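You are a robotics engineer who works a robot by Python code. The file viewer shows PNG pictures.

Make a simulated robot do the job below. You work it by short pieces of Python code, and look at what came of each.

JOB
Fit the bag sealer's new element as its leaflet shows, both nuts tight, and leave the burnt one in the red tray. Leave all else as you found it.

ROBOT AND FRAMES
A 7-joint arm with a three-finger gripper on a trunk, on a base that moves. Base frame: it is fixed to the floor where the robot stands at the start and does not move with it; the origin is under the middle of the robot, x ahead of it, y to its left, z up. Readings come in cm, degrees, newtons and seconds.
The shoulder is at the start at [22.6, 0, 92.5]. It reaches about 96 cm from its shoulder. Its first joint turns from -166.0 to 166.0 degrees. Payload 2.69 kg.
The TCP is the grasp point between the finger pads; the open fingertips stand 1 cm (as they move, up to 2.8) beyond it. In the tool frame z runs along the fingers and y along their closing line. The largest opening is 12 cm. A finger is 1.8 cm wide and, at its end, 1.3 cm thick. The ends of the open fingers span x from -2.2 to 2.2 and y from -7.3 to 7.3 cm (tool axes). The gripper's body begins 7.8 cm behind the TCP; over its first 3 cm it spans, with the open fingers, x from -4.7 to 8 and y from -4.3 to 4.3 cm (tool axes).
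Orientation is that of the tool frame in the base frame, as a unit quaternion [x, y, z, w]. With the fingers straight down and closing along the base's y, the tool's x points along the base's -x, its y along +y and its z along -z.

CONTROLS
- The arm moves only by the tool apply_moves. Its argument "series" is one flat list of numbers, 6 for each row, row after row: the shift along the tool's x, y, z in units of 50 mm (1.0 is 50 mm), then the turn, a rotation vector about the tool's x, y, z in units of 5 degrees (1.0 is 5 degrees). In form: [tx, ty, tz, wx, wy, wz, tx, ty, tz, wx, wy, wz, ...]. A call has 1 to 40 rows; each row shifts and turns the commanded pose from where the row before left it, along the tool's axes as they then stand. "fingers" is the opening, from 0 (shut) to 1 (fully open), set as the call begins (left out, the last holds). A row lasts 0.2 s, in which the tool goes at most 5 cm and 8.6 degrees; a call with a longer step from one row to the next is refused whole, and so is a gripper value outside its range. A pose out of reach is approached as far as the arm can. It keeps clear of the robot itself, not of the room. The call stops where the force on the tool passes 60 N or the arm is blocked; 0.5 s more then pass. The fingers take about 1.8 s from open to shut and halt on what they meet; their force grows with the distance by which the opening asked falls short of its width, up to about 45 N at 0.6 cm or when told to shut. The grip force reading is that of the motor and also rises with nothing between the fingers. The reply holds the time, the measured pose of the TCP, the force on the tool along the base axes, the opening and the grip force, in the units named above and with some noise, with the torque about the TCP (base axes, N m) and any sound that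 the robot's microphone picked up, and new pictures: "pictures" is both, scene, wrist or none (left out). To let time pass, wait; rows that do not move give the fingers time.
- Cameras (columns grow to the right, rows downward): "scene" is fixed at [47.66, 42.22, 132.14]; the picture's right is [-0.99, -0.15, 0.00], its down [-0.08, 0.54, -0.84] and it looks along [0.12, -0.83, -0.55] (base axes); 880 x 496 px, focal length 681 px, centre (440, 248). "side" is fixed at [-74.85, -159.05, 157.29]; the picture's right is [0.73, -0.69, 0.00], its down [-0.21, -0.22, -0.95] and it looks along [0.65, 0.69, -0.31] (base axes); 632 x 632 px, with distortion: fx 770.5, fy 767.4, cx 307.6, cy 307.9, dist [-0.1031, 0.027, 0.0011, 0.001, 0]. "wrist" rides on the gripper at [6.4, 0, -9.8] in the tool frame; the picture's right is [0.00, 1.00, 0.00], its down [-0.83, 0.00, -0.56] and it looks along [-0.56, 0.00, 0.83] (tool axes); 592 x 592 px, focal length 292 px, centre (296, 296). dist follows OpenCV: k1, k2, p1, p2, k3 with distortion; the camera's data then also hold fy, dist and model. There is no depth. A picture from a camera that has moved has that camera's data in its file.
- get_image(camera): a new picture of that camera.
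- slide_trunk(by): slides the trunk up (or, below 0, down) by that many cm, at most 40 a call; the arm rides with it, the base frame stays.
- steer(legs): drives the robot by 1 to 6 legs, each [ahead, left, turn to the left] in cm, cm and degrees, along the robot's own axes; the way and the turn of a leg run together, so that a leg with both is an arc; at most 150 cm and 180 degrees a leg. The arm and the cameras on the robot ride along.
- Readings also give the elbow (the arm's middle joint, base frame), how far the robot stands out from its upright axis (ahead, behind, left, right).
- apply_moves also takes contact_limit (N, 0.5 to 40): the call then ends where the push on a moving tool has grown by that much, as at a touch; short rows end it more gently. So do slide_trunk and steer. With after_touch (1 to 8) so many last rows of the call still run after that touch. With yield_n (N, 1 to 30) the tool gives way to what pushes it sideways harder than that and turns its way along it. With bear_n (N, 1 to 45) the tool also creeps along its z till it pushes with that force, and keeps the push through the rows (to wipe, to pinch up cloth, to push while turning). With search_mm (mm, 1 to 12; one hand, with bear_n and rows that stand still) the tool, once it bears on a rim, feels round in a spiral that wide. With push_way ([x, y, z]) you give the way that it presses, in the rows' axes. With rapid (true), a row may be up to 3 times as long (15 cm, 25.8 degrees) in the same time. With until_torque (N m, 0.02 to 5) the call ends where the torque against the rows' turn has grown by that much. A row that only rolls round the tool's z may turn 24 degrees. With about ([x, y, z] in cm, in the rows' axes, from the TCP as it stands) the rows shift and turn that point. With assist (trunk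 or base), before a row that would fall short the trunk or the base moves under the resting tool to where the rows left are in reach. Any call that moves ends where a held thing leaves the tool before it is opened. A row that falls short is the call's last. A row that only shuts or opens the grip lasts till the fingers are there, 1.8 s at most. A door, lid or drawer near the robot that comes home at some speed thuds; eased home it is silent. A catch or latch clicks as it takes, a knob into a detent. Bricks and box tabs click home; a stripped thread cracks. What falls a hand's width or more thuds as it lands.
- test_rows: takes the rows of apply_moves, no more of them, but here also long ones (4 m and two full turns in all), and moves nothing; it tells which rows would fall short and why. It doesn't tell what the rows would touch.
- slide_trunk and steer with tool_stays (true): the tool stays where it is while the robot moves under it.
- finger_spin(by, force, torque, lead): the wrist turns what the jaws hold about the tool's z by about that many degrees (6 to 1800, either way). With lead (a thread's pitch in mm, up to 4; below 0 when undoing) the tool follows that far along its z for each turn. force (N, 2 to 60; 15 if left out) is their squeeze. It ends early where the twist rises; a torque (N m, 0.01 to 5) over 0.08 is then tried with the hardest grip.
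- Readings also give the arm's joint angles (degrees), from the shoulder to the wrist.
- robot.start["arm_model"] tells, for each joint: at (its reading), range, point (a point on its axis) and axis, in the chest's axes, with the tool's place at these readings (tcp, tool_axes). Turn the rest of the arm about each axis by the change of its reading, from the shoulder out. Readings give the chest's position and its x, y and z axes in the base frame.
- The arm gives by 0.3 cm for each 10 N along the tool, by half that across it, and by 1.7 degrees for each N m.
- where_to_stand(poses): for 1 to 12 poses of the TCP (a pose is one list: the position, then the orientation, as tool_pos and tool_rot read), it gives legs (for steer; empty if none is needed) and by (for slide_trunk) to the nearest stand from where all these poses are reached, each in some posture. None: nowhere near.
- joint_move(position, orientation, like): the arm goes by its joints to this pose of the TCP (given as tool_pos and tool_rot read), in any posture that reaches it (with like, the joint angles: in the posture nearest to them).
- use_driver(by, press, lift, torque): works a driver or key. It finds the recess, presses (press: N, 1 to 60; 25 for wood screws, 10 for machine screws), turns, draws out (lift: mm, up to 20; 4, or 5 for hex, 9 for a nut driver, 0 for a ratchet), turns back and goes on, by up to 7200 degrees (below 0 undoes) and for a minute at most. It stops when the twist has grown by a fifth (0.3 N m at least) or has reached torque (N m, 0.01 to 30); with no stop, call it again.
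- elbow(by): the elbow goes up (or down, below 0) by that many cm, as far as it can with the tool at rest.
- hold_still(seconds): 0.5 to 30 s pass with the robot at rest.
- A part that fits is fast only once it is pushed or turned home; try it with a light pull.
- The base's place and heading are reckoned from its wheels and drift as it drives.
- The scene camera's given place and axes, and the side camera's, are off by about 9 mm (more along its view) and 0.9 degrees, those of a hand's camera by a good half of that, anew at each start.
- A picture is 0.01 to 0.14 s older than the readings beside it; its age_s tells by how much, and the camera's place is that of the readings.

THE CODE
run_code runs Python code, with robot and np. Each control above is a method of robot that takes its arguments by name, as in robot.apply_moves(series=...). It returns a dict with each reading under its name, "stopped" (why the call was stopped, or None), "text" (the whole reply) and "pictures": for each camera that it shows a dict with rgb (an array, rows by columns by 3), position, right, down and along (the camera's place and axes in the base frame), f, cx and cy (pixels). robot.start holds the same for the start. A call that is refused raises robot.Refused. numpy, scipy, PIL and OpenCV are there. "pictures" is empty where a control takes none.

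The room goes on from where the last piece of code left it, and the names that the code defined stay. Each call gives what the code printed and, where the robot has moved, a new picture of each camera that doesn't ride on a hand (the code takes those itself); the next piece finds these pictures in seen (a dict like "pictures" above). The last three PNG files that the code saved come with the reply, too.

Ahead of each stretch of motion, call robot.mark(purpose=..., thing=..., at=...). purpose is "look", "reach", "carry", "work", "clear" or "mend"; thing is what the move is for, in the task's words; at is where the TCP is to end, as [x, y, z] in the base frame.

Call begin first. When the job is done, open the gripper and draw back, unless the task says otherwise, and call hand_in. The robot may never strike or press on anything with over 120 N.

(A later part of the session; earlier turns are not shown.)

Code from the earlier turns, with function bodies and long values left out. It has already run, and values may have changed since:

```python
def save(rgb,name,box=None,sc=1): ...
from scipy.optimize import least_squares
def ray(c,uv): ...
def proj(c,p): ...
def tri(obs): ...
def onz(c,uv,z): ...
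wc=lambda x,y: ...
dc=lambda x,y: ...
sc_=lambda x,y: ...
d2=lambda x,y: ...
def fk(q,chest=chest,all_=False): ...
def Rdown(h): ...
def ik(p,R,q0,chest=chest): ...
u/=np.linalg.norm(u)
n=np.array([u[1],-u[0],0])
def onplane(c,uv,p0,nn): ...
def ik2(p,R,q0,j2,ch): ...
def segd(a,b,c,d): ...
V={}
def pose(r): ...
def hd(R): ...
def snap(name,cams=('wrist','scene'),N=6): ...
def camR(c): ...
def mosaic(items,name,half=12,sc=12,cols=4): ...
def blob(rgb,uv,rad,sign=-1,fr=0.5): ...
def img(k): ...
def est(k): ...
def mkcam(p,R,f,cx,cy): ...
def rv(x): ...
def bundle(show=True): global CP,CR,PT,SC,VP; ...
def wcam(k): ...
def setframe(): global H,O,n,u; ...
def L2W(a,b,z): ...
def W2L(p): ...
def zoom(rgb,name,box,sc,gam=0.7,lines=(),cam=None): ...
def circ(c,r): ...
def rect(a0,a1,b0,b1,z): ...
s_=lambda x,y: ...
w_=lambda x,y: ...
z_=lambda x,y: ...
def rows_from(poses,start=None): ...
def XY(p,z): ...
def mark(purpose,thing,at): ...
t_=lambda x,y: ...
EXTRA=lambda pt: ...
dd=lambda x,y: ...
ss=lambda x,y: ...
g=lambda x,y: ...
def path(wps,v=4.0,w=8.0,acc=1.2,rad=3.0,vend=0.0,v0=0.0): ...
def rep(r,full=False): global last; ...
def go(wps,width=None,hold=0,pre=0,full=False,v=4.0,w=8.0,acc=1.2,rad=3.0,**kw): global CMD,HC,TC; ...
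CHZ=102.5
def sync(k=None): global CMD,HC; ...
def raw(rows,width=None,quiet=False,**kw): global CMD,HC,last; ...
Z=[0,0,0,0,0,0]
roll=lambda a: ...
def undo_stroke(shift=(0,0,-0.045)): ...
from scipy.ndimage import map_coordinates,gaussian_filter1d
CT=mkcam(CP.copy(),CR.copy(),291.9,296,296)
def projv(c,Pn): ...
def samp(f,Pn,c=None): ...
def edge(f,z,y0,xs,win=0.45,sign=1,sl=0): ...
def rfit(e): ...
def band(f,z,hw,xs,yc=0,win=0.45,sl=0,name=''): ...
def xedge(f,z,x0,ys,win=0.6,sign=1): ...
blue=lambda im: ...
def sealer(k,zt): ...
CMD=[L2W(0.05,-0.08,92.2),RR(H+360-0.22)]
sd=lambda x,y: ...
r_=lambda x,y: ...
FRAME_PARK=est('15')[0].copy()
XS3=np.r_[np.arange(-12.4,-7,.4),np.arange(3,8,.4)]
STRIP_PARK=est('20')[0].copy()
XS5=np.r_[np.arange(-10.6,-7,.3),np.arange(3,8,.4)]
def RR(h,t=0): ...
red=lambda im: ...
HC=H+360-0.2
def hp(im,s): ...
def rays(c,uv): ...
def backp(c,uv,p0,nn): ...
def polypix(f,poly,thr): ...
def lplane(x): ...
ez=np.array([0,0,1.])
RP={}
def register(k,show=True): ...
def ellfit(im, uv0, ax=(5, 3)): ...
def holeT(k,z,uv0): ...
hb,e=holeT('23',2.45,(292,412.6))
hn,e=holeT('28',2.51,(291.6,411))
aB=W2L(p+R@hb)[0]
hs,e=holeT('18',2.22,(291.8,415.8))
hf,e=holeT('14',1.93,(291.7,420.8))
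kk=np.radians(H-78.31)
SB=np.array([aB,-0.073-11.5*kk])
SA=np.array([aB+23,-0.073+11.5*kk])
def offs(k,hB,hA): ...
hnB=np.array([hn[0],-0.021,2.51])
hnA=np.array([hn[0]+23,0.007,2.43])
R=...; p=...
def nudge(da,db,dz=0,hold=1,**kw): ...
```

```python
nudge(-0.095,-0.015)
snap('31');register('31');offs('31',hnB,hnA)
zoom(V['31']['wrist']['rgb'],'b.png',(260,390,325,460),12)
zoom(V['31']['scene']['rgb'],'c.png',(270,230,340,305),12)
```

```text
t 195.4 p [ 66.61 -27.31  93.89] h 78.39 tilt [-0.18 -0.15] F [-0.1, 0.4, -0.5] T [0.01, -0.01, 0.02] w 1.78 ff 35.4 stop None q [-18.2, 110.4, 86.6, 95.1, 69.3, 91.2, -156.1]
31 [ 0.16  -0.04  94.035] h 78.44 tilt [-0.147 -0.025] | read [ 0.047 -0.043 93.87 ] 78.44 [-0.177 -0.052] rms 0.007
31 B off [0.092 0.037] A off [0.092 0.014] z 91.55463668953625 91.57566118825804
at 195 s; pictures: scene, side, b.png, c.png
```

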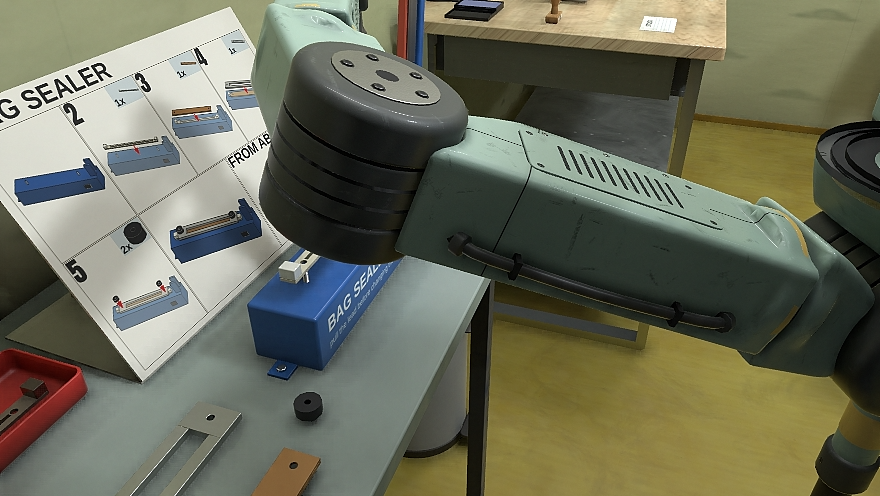

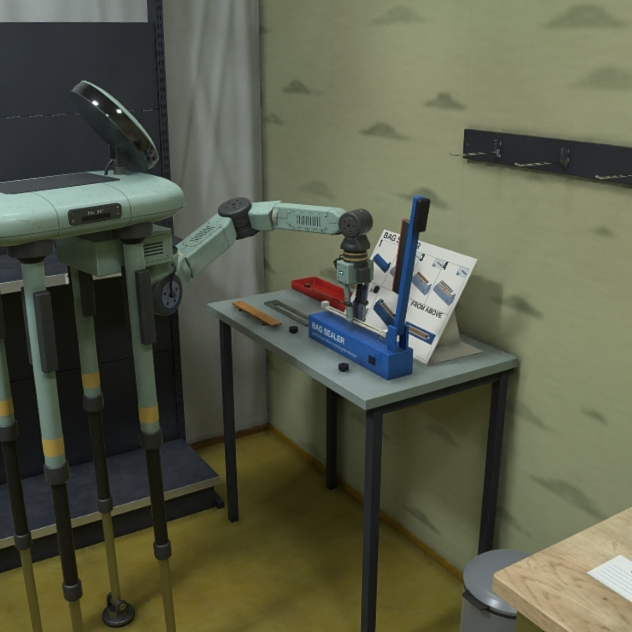

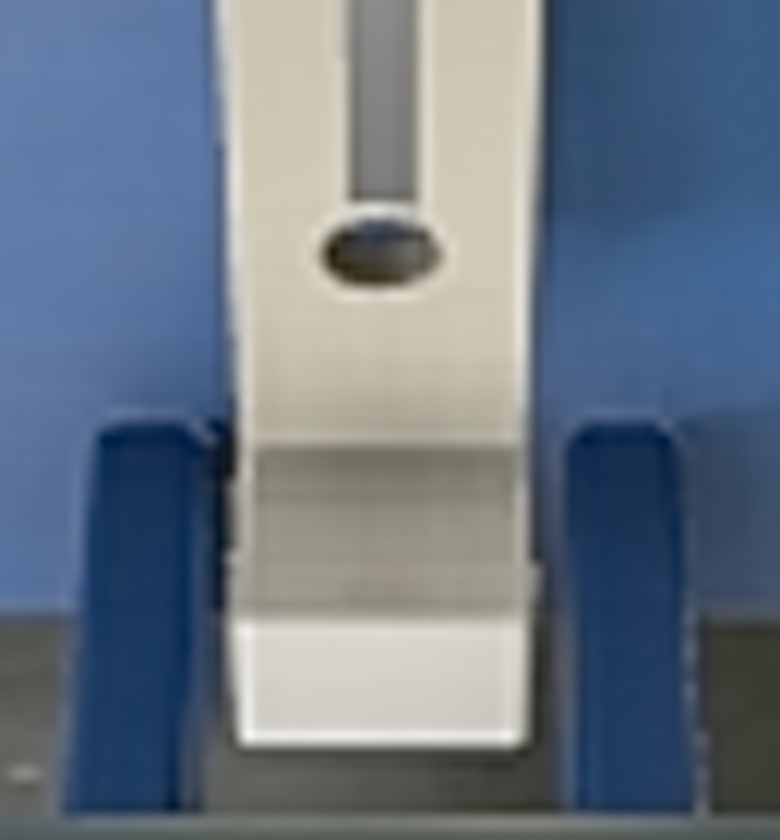

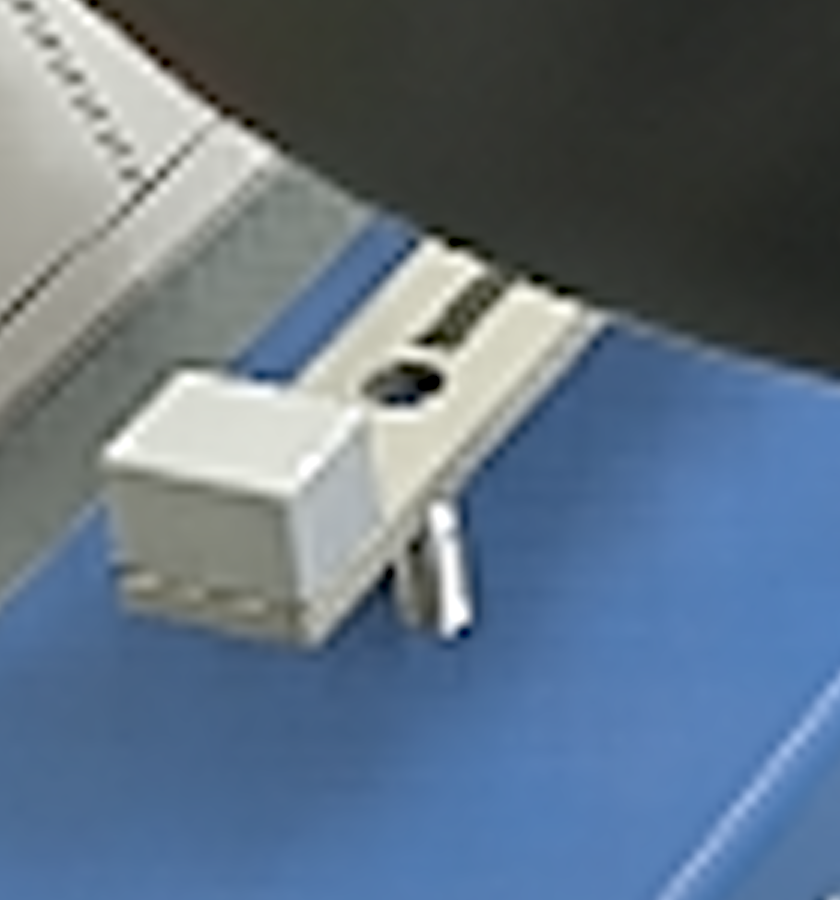

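```python
def lower(steps,da=0,db=0,limit=2.5):
    rows=[list(CMD[1].T@((u*da+n*db)*(0.5 if i<2 else 0)-ez*s))+[0,0,0] for i,s in enumerate(steps)]
    r=raw(rows,contact_limit=limit)
    if r['stopped']:
        pf,_=fk(r['joint angles'],np.array([12.6,0,CHZ]));CMD[0][2]=(pose(r)[0][2]*.7+pf[2])/1.7
    return r
r=lower([.1]*6+[.2,.25,.3,.3,.2]+[.12]*5,da=-0.05,db=-0.015)
snap('32');register('32');print(holeT('32',2.51,(291.6,411))[0]);offs('32',hnB,hnA)
band(-blue(V['32']['wrist']['rgb']),2.45,0.9,XS5,name='element',win=0.3)
zoom(V['32']['wrist']['rgb'],'b.png',(260,390,325,460),12)
zoom(V['32']['scene']['rgb'],'c.png',(270,230,340,305),12)
```

```text
t 197.7 p [ 66.37 -27.38  93.2 ] h 78.39 tilt [-0.18 -0.15] F [0.2, 0.7, -0.1] T [0.02, -0.02, 0.0] w 1.78 ff 34.7 stop stopped in row 9: the force on the tool changed by as much as was asked; the commanded pose now lies on the row's line, as far along as the tool got q [-18.1, 109.1, 86.6, 95.6, 70.5, 91.3, -156.7]
32 [-0.009 -0.12  93.194] h 78.41 tilt [-0.135 -0.035] | read [-0.023 -0.124 93.111] 78.46 [-0.14  -0.128] rms 0.012
[-11.834 525.822   2.51 ]
32 B off [-0.076 -0.049] A off [-0.076 -0.062] z 90.71074342943069 90.73670015878442
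element y0 -0.005 yaw 0.04 | yB -0.012 yA 0.003 | width 1.805 dwidth/dx -0.0012 | res 0.003 0.002
at 198 s; pictures: scene, side, b.png, c.png
```

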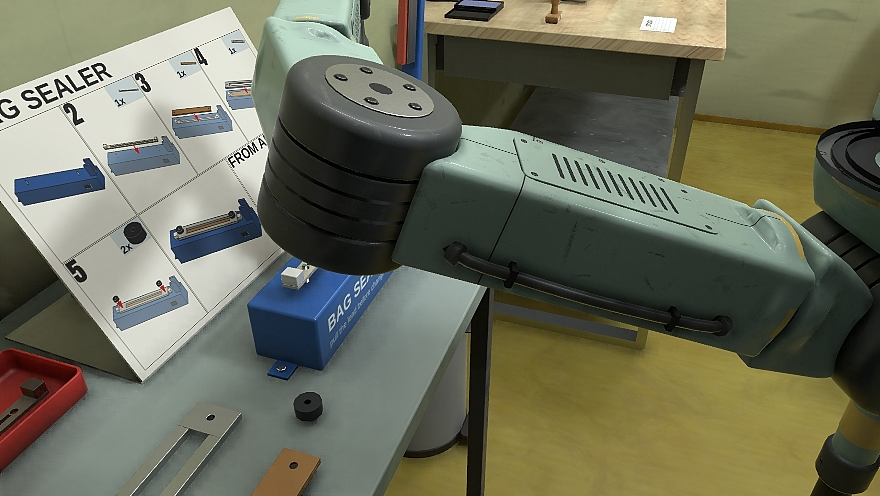

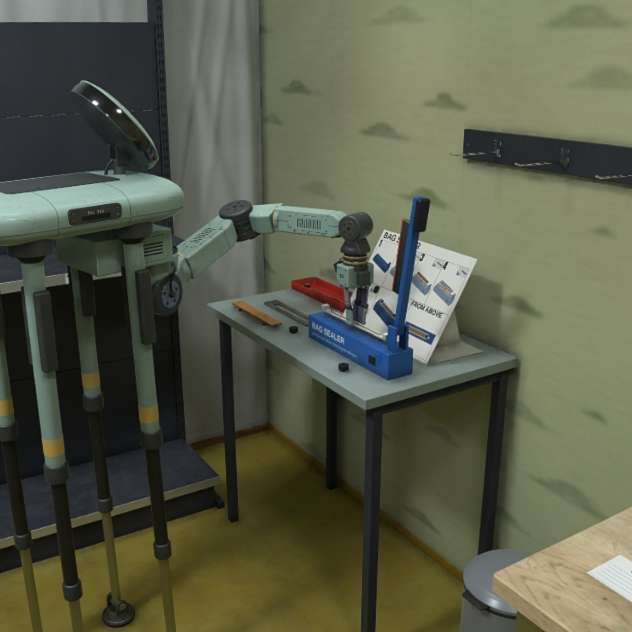

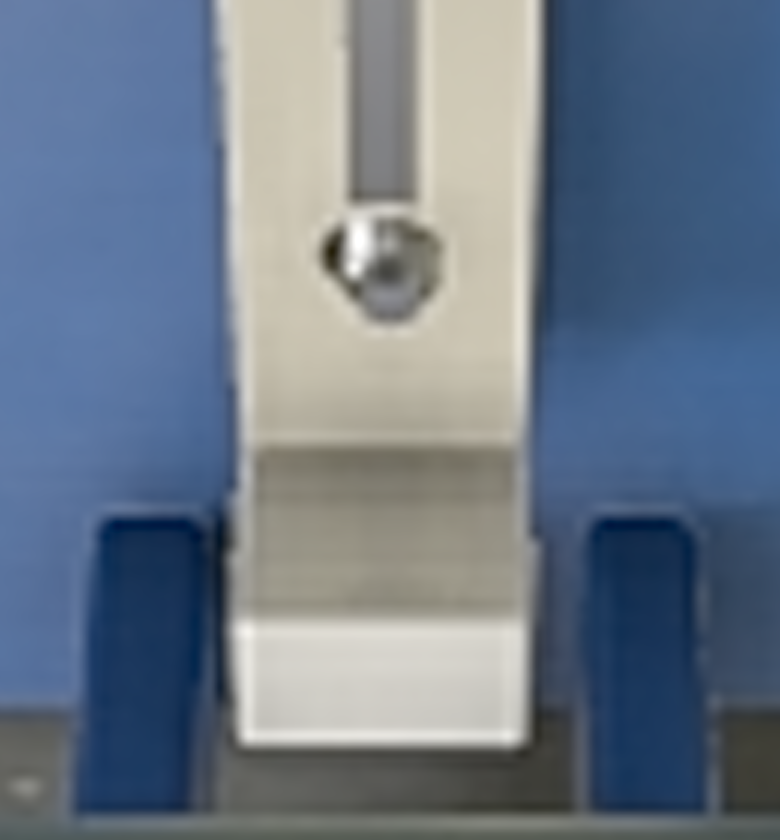

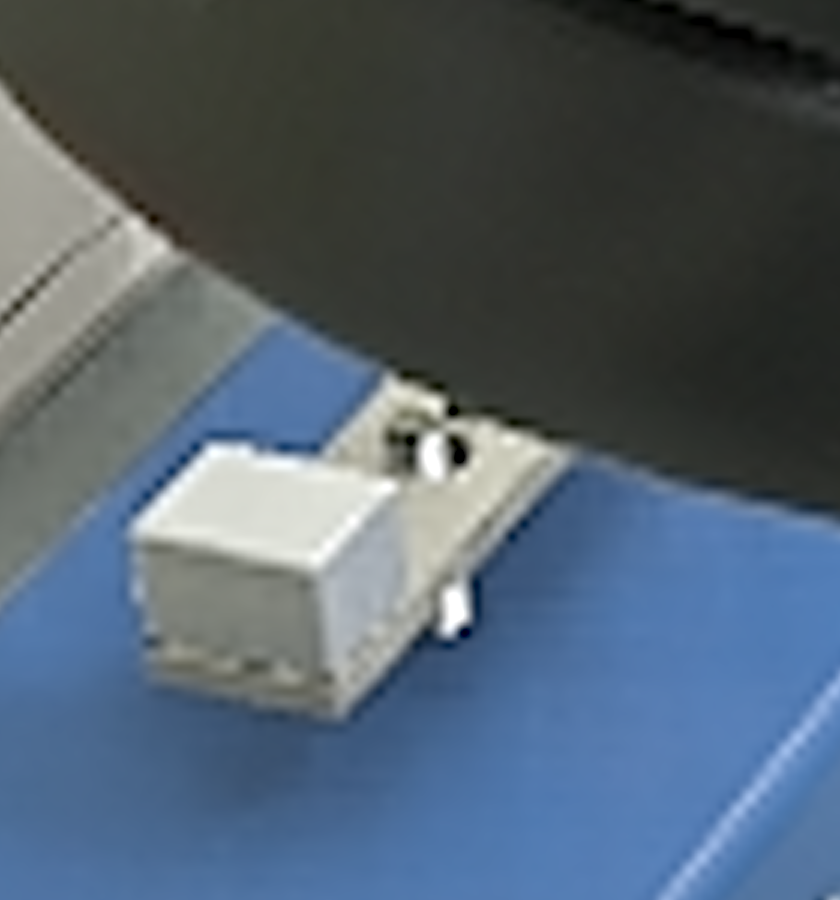

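```python
r=lower([.15,.25,.3,.25,.2]+[.12]*4,da=0.07,db=0.055,limit=6)
snap('33');register('33');offs('33',hnB,hnA)
band(-blue(V['33']['wrist']['rgb']),2.45,0.9,XS5,name='element',win=0.3)
zoom(V['33']['wrist']['rgb'],'b.png',(260,390,325,460),10)
zoom(V['33']['scene']['rgb'],'c.png',(270,230,340,305),10)
```

```text
t 199.8 p [ 66.51 -27.39  91.76] h 78.39 tilt [-0.25 -0.06] F [-0.3, 0.5, 4.8] T [0.06, 0.04, 0.02] w 1.78 ff 34.9 stop None q [-18.2, 108.2, 87.7, 96.2, 71.5, 90.1, -156.8]
33 [ 0.028 -0.013 91.846] h 78.48 tilt [-0.083 -0.007] | read [-0.     0.018 91.749] 78.45 [-0.199 -0.072] rms 0.020
33 B off [-0.037  0.072] A off [-0.037  0.033] z 89.35242683452165 89.39924078586259
element y0 -0.007 yaw 0.03 | yB -0.014 yA 0.000 | width 1.799 dwidth/dx -0.0008 | res 0.002 0.003
at 200 s; pictures: scene, side, b.png, c.png
```

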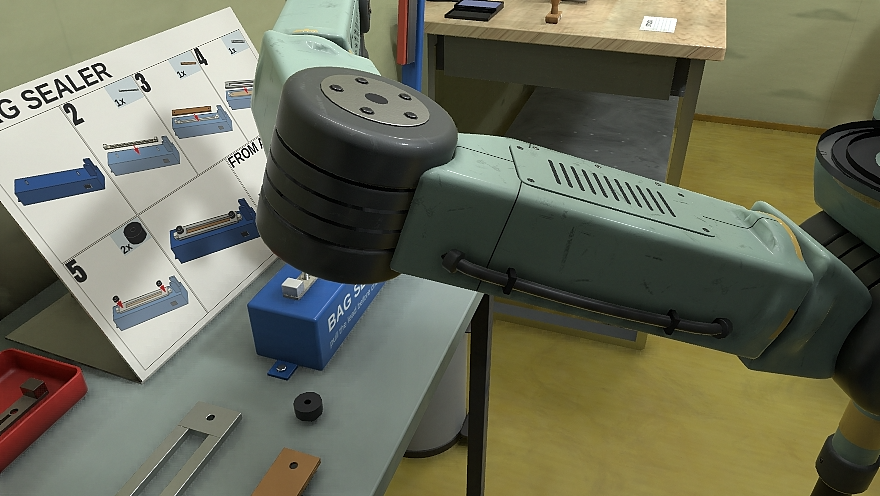

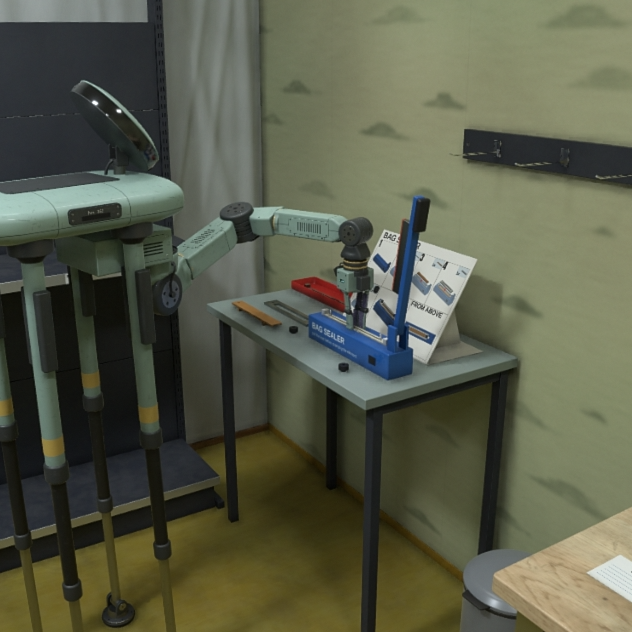

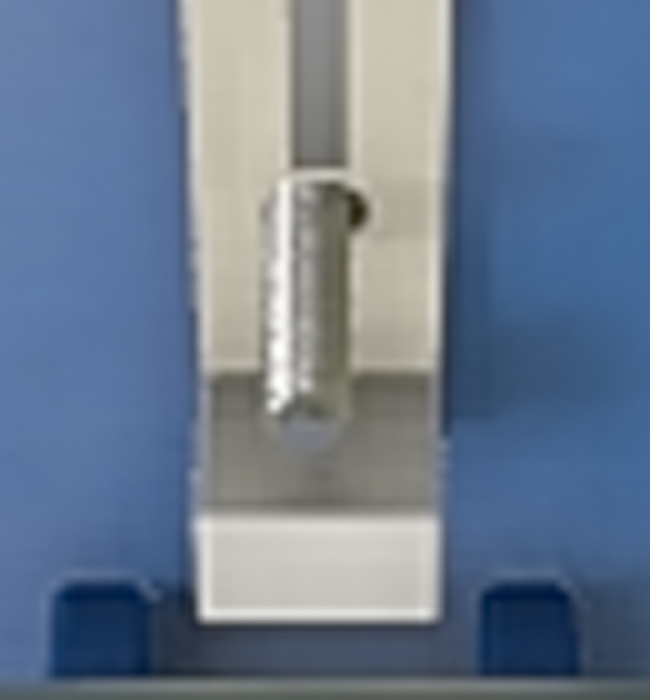

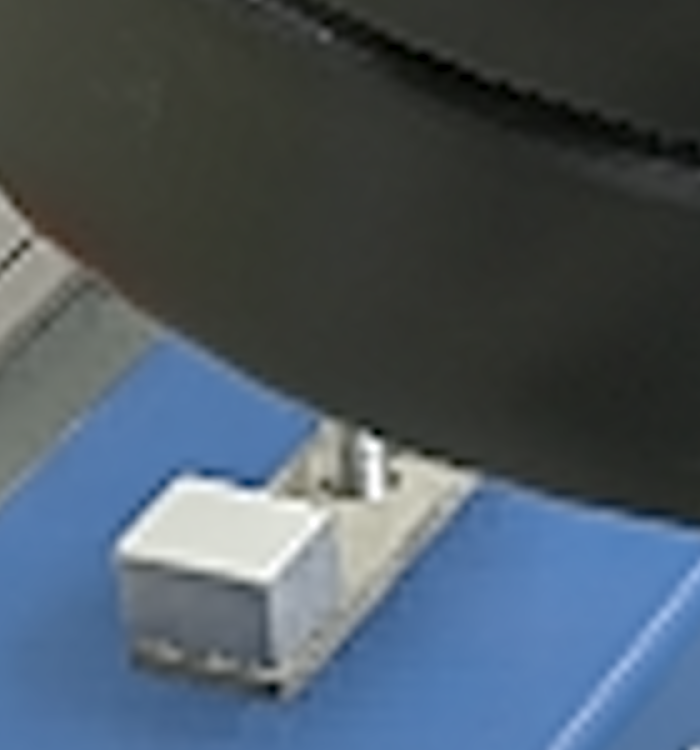

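```python
mark('clear','new element',XY(CMD[0],95.5))
go([(CMD[0]+[0,0,0.2],HC,0)],width=3.0,hold=1)
mark('reach','brown cover strip',STRIP_PARK)
go([(XY(CMD[0],95.8),HC,0),(XY(STRIP_PARK,95.5),HC,0),(XY(STRIP_PARK,85.72),HC-0.1,0)],width=4.8,v=3.5,acc=0.6,rad=3.5,hold=1)
snap('34');print(W2L(est('34')[0]),hd(est('34')[1]));im=V['34']['wrist']['rgb']
XS6=np.r_[np.arange(-12.4,-9.2,.3),np.arange(-6.4,7,.4)]
b=band(-blue(im),2.2,1.8,XS6,name='strip');band(-blue(V['20']['wrist']['rgb']),2.2,1.8,XS6,name='as left')
print(holeT('34',2.22,(291.8+b[0]*14,416)))
zoom(im,'a.png',(0,0,592,592),1.5)
```

```text
t 200.4 p [ 66.74 -27.38  91.88] h 78.39 tilt [-0.18 -0.15] F [-0.9, -0.4, 1.2] T [0.0, 0.02, 0.0] w 3.05 ff 0.1 stop None q [-18.1, 108.2, 87.7, 96.0, 71.5, 90.1, -156.7]
   rows 2 local [-0.006  0.169 91.738] err [ 0.203 -0.124  0.106] dh 0.12 0.11
t 204.9 p [67.12 14.6  85.89] h 78.39 tilt [-0.18 -0.15] F [0.0, -1.0, 0.7] T [0.02, -0.01, 0.0] w 4.84 ff 0.1 stop None q [-73.4, 97.0, 84.8, 109.4, 81.5, 92.6, -114.9]
   rows 22 local [41.212 -7.839 85.822] err [-0.055  0.05   0.102] dh 0.22 0.22
[41.179 -7.855 85.809] 78.44392745009114
strip y0 0.014 yaw 0.10 | yB -0.006 yA 0.035 | width 3.501 dwidth/dx 0.0011 | res 0.004 0.003
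as left y0 -0.011 yaw 0.03 | yB -0.018 yA -0.005 | width 3.547 dwidth/dx 0.0002 | res 0.004 0.005
(array([24.995,  0.226,  2.22 ]), array([   291.927, -16827.322,     -2.5  ,      1.5  ]))
at 205 s; pictures: scene, side, a.png
```

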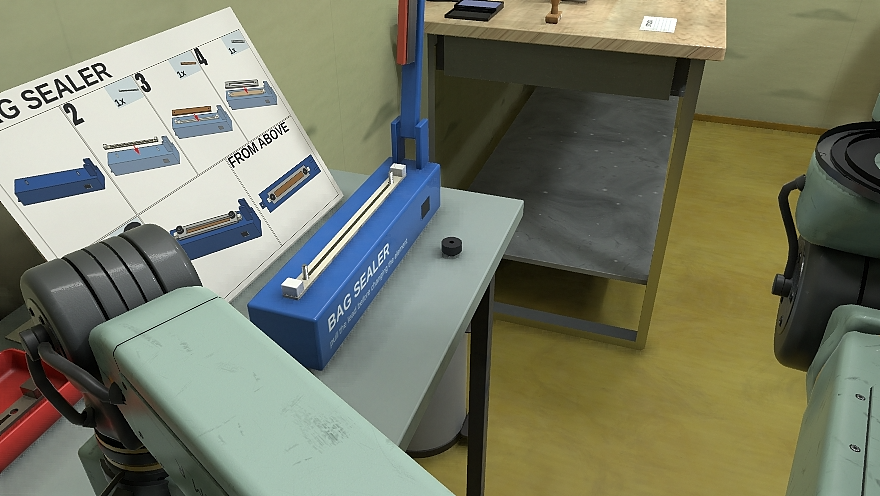

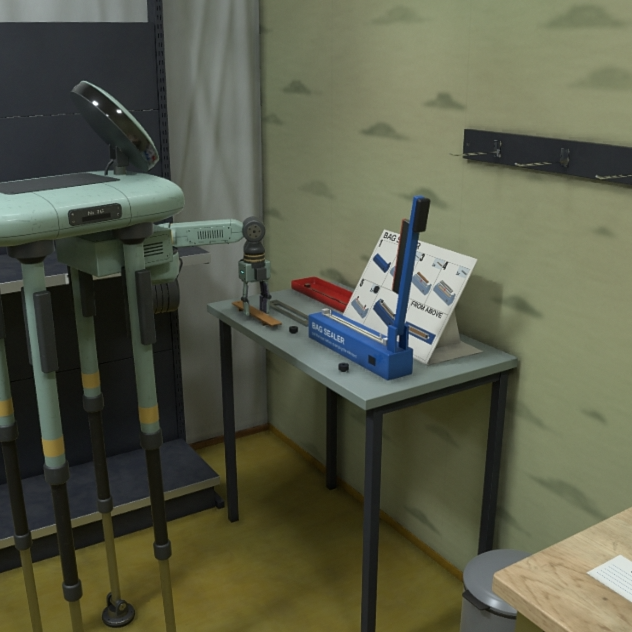

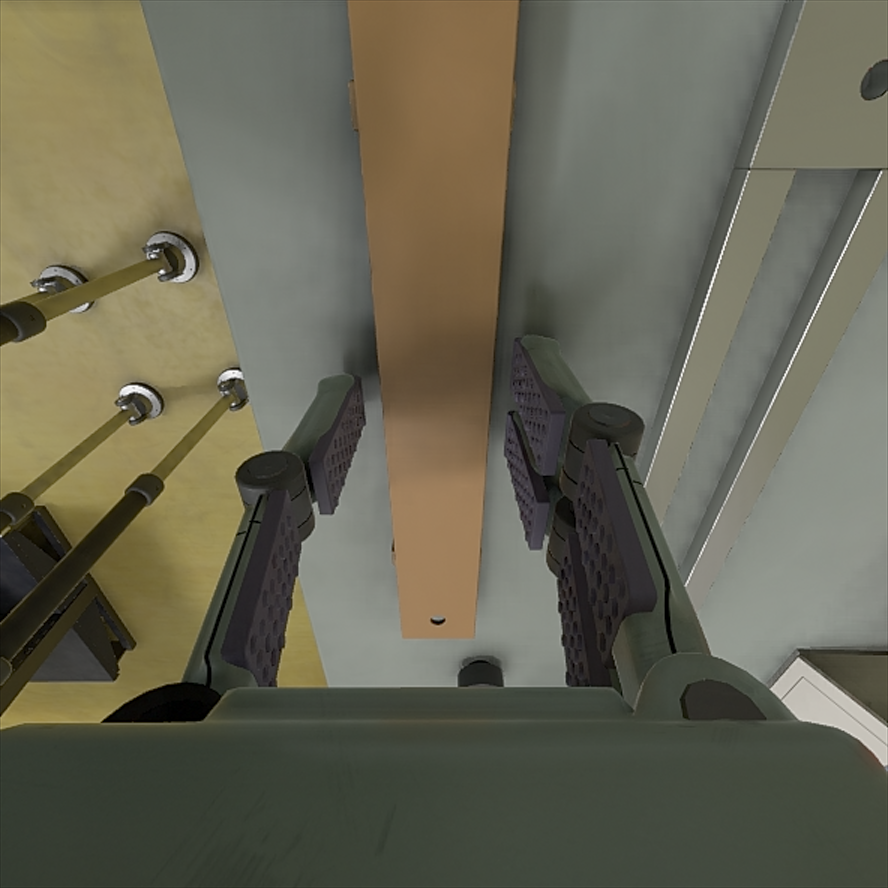

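```python
nudge(0,0,-0.15,hold=0)
r=go([],width=3.15,pre=1,hold=1)
snap('35',('wrist',));im=V['35']['wrist']['rgb'];b=band(-blue(im),2.2,1.8,XS6,name='strip')
assert 3.5<r['grip_width']<3.7 and b[2]>3.49
mark('carry','brown cover strip',L2W(0.15,-0.07,91.8))
T0=L2W(0.15,-0.1,93.85)
go([(XY(CMD[0],96.3),HC,0),(XY(T0,96.3),HC,0),(T0,HC,0)],v=3.5,acc=0.5,rad=4,hold=1)
snap('36');register('36');im=V['36']['wrist']['rgb']
b=band(-blue(im),2.2,1.8,XS3,name='strip');band(-blue(V['18']['wrist']['rgb']),2.2,1.8,XS3,name='ref')
print(xedge(-blue(im),2.2,-13,[-1.0,-0.8,0.8,1.0]))
zoom(im,'b.png',(220,370,370,465),8)
zoom(V['36']['scene']['rgb'],'c.png',(270,230,340,305),14)
```

```text
t 205.4 p [67.   14.6  85.65] h 78.39 tilt [-0.18 -0.15] F [0.4, -0.4, 0.6] T [-0.01, 0.05, -0.03] w 4.84 ff 0.1 stop None q [-73.3, 96.8, 85.0, 109.3, 81.7, 92.4, -114.9]
t 206.6 p [67.24 14.51 85.75] h 78.39 tilt [-0.18 -0.15] F [-0.7, -0.4, -0.2] T [0.01, -0.02, 0.04] w 3.58 ff 26.3 stop None q [-73.2, 96.9, 85.0, 109.3, 81.7, 92.4, -114.9]
    mean force [-0.06, -0.2, -0.08]
   rows 2 local [41.153 -7.698 85.663] err [ 0.071 -0.036  0.093] dh 0.22 0.15
strip y0 -0.012 yaw 0.11 | yB -0.034 yA 0.009 | width 3.571 dwidth/dx 0.0008 | res 0.004 0.006
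t 211.3 p [ 66.56 -27.27  93.98] h 78.39 tilt [-0.18 -0.15] F [0.3, 0.1, -0.9] T [0.0, 0.03, -0.01] w 3.58 ff 26.0 stop None q [-18.1, 110.8, 87.1, 94.9, 68.9, 90.9, -155.9]
   rows 23 local [ 0.037  0.02  93.861] err [ 0.095 -0.135  0.011] dh 0.22 0.21
36 [ 0.061  0.025 94.063] h 78.42 tilt [-0.126 -0.058] | read [ 0.014 -0.017 93.858] 78.43 [-0.122 -0.105] rms 0.007
strip y0 -0.011 yaw 0.09 | yB -0.030 yA 0.008 | width 3.582 dwidth/dx 0.0000 | res 0.003 0.004
ref y0 -0.009 yaw 0.03 | yB -0.015 yA -0.004 | width 3.557 dwidth/dx -0.0008 | res 0.003 0.003
-13.08
at 211 s; pictures: scene, side, b.png, c.png
```

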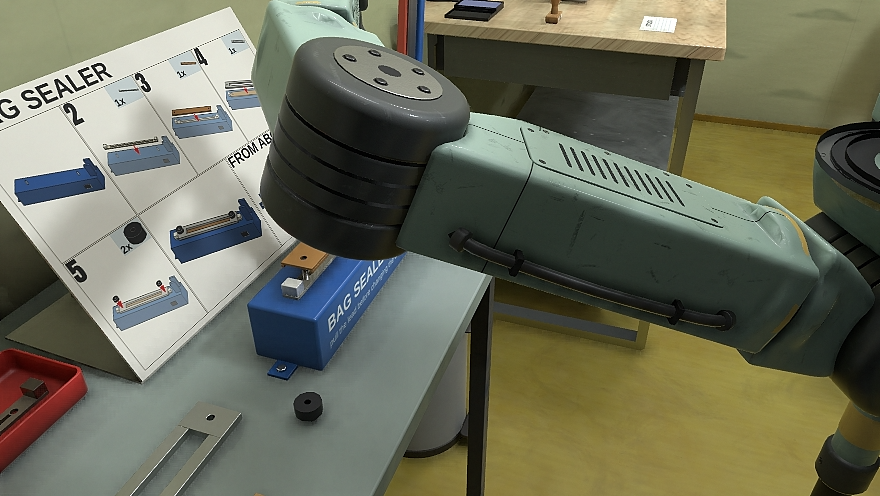

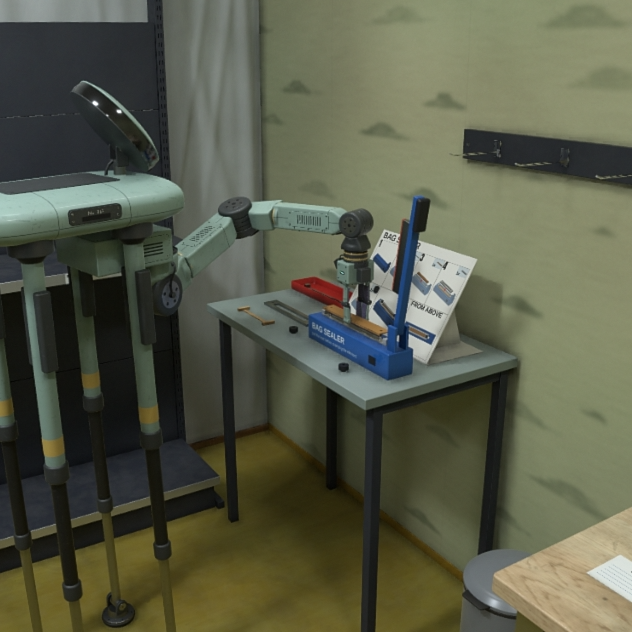

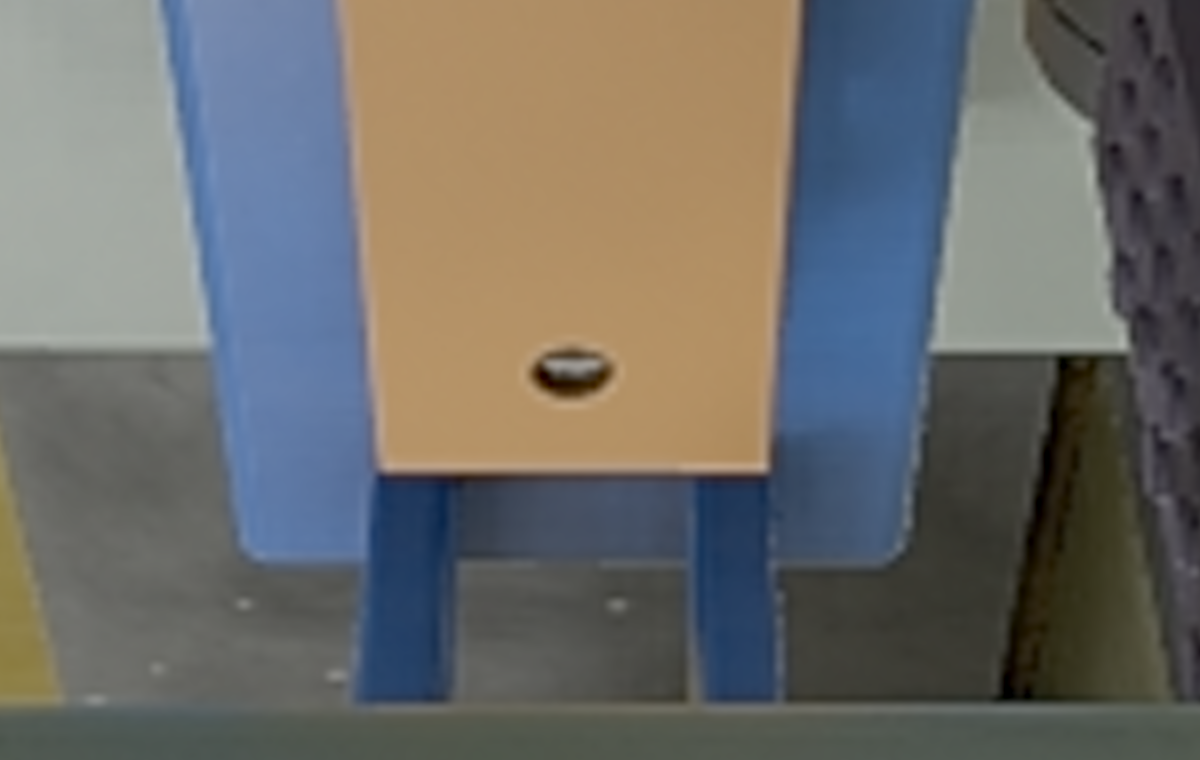

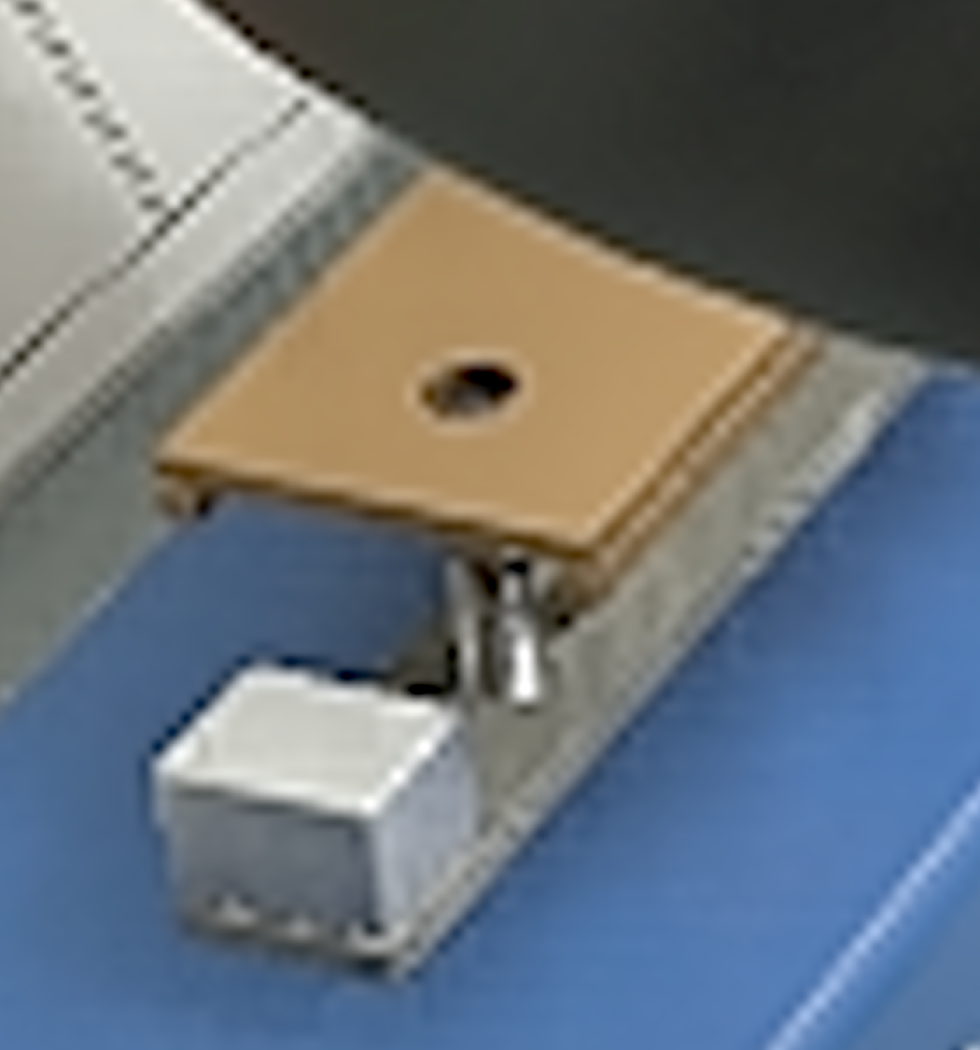

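```python
hsB=np.array([-11.53,-0.03,2.17]);hsA=np.array([11.47,0.008,2.10])
oB,oA=offs('36',hsB,hsA);o=(oB+oA)/2
go([(CMD[0]-u*o[0]*0.8-n*o[1]*0.8-ez*0.42,HC,0)],v=0.2,acc=0.2,hold=1)
snap('37');register('37');oB,oA=offs('37',hsB,hsA)
```

```text
36 B off [-0.153  0.088] A off [-0.153  0.081] z 91.91833539567462 91.93754665638063
t 212.4 p [ 66.42 -27.14  93.54] h 78.39 tilt [-0.18 -0.15] F [1.4, -0.1, -0.3] T [0.04, -0.02, -0.02] w 3.58 ff 26.6 stop None q [-18.6, 110.7, 87.2, 95.5, 69.0, 90.6, -156.0]
   rows 5 local [ 0.234 -0.108 93.529] err [ 0.05  -0.05   0.099] dh 0.22 0.29
37 [ 0.237 -0.153 93.721] h 78.41 tilt [-0.099 -0.013] | read [ 0.201 -0.137 93.591] 78.48 [-0.137 -0.127] rms 0.009
37 B off [ 0.023 -0.09 ] A off [ 0.023 -0.094] z 91.5706280688706 91.60076450370806
at 212 s; pictures: scene, side
```

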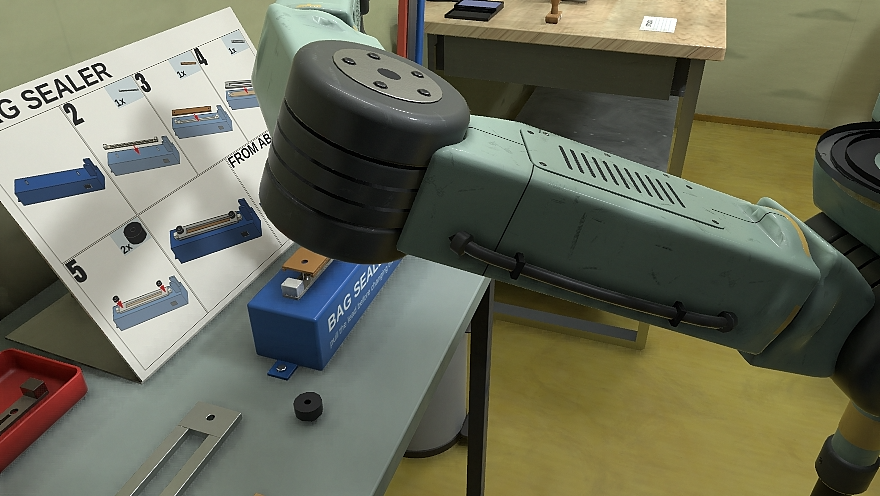

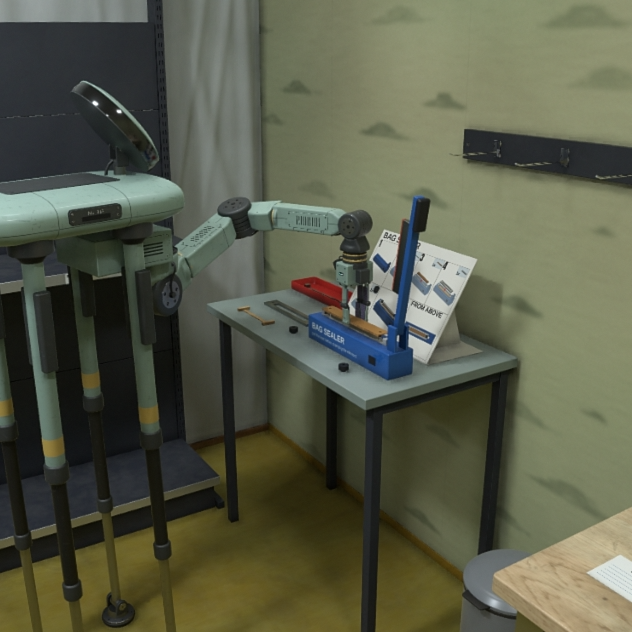

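```python
r=lower([.11]*6+[.2,.25,.25,.2]+[.12]*4,da=-0.005,db=0.05,limit=4.5)
snap('38');register('38');offs('38',hsB,hsA)
band(-blue(V['38']['wrist']['rgb']),2.2,1.8,XS3,name='strip')
zoom(V['38']['wrist']['rgb'],'b.png',(250,390,335,460),10)
zoom(V['38']['scene']['rgb'],'c.png',(270,230,340,305),12)
```

```text
t 215.9 p [ 66.63 -27.18  91.77] h 78.39 tilt [-0.09 -0.07] F [-0.4, 0.5, 0.7] T [-0.02, -0.02, -0.01] w 3.58 ff 26.7 stop stopped in row 14: the force on the tool changed by as much as was asked; the commanded pose now lies on the row's line, as far along as the tool got q [-18.5, 109.6, 88.7, 96.4, 70.3, 89.0, -156.3]
38 [ 0.23  -0.021 91.863] h 78.46 tilt [-0.012 -0.022] | read [ 0.174 -0.009 91.771] 78.43 [-0.081 -0.042] rms 0.020
38 B off [0.019 0.051] A off [0.019 0.029] z 89.69558362527385 89.76064609587704
strip y0 -0.012 yaw 0.08 | yB -0.028 yA 0.005 | width 3.582 dwidth/dx -0.0002 | res 0.002 0.003
at 216 s; pictures: scene, side, b.png, c.png
```

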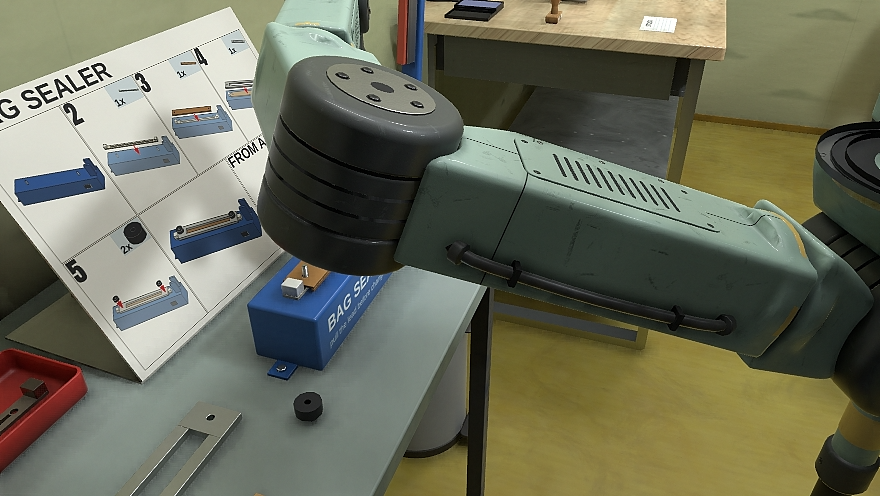

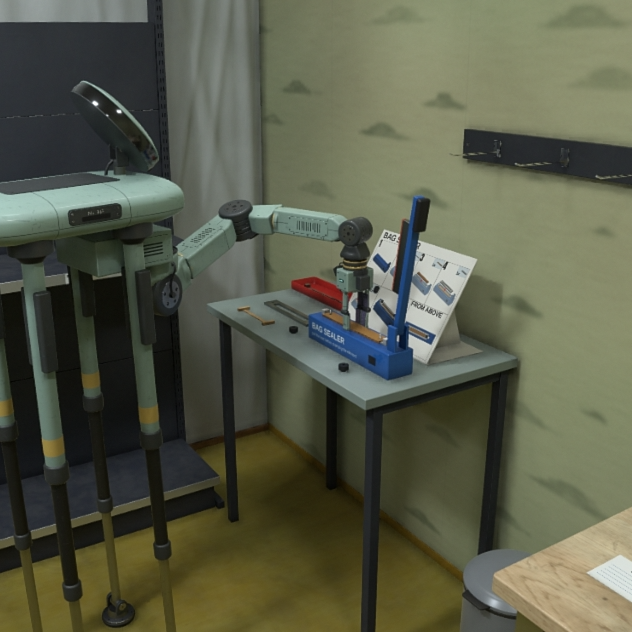

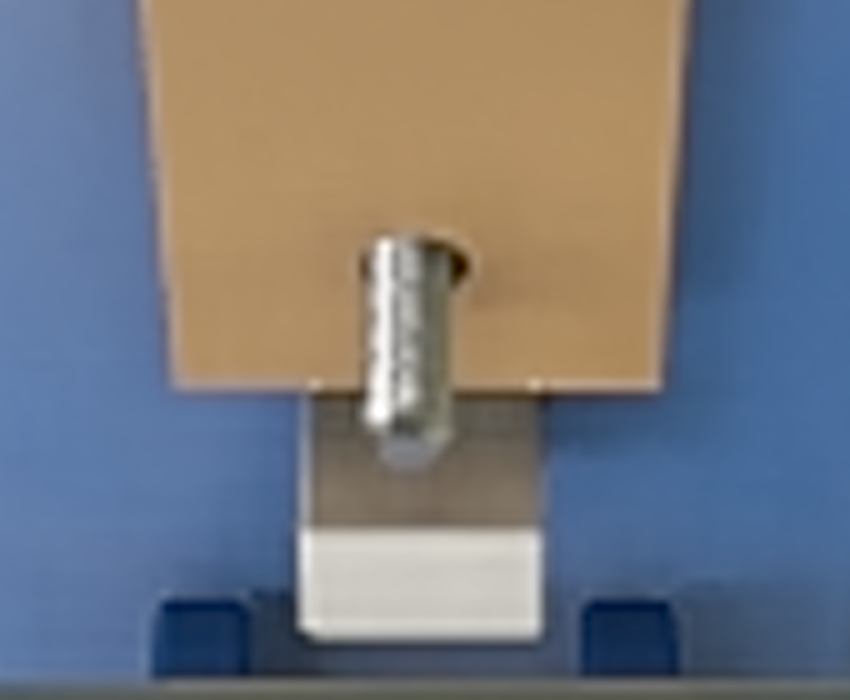

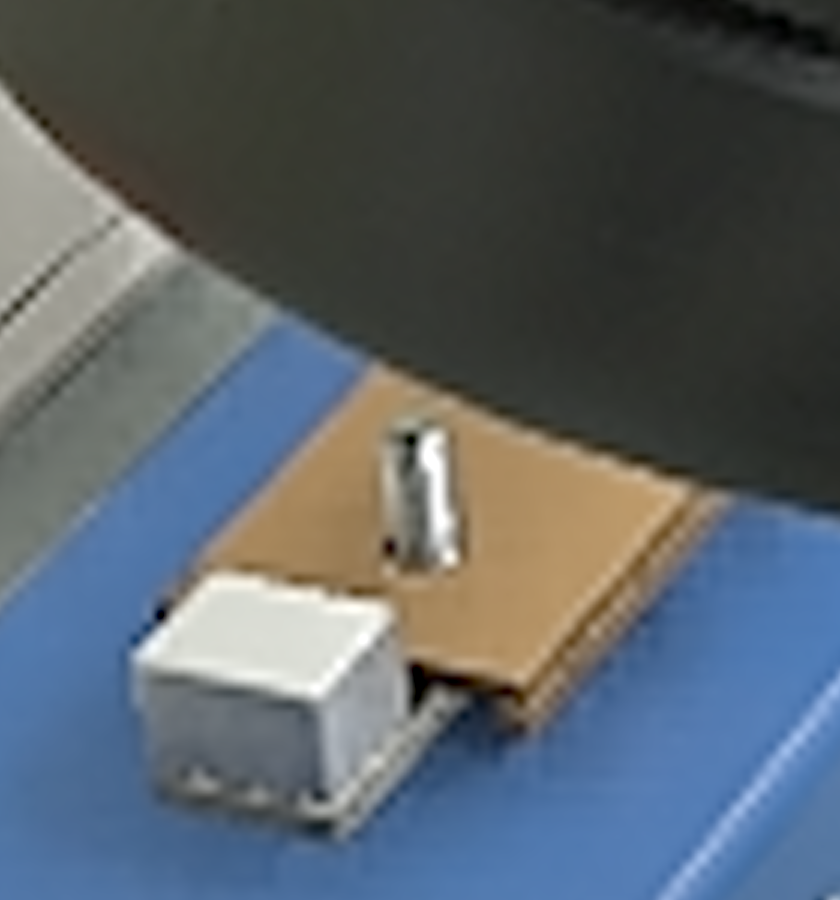

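```python
mark('clear','brown cover strip',XY(CMD[0],95.5))
go([],width=4.8,pre=1)
snap('39',('wrist',));register('39');band(-blue(V['39']['wrist']['rgb']),2.2,1.8,XS3,name='strip released')
mark('reach','frame',FRAME_PARK)
go([(XY(CMD[0],95.8),HC,0),(XY(FRAME_PARK,95.5),HC,0),(XY(FRAME_PARK,84.85),HC,0)],width=6.2,v=3.5,acc=0.5,rad=3.5,hold=1)
snap('40');print(W2L(est('40')[0]),hd(est('40')[1]));im=V['40']['wrist']['rgb']
ln=[[[x,y,1.95] for x,y in [(8,-2.38),(-13.1,-2.38),(-13.1,2.38),(8,2.38)]],circ([-11.6,0,1.95],.38)]
zoom(im,'a.png',(0,0,592,592),2,lines=ln,cam=CT)
zoom(V['40']['scene']['rgb'],'b.png',(270,155,420,305),7)
```

```text
t 216.6 p [ 66.63 -27.18  91.77] h 78.39 tilt [-0.09 -0.07] F [0.5, -0.3, 0.5] T [0.0, 0.02, 0.02] w 4.76 ff 0.1 stop None q [-18.5, 109.6, 88.7, 96.4, 70.3, 89.0, -156.3]
    mean force [-0.04, -0.08, 0.11]
   rows 1 local [ 0.196  0.027 91.737] err [ 0.128 -0.099  0.   ] dh 0.22 0.16
39 [ 0.235 -0.023 91.865] h 78.46 tilt [-0.005 -0.015] | read [ 0.174 -0.009 91.771] 78.43 [-0.079 -0.041] rms 0.020
strip released y0 -0.007 yaw 0.05 | yB -0.017 yA 0.002 | width 3.554 dwidth/dx -0.0005 | res 0.003 0.003
t 221.3 p [77.18  9.55 85.09] h 78.39 tilt [-0.09 -0.07] F [-0.2, 0.2, 0.3] T [-0.01, 0.01, -0.01] w 6.23 ff 0.0 stop None q [-55.7, 99.3, 90.3, 90.5, 80.6, 89.6, -113.1]
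   rows 23 local [38.342  2.987 85.092] err [0.118 0.051 0.242] dh 0.22 0.18
[38.364  2.921 85.08 ] 78.41774635866867
at 221 s; pictures: scene, side, a.png, b.png
```

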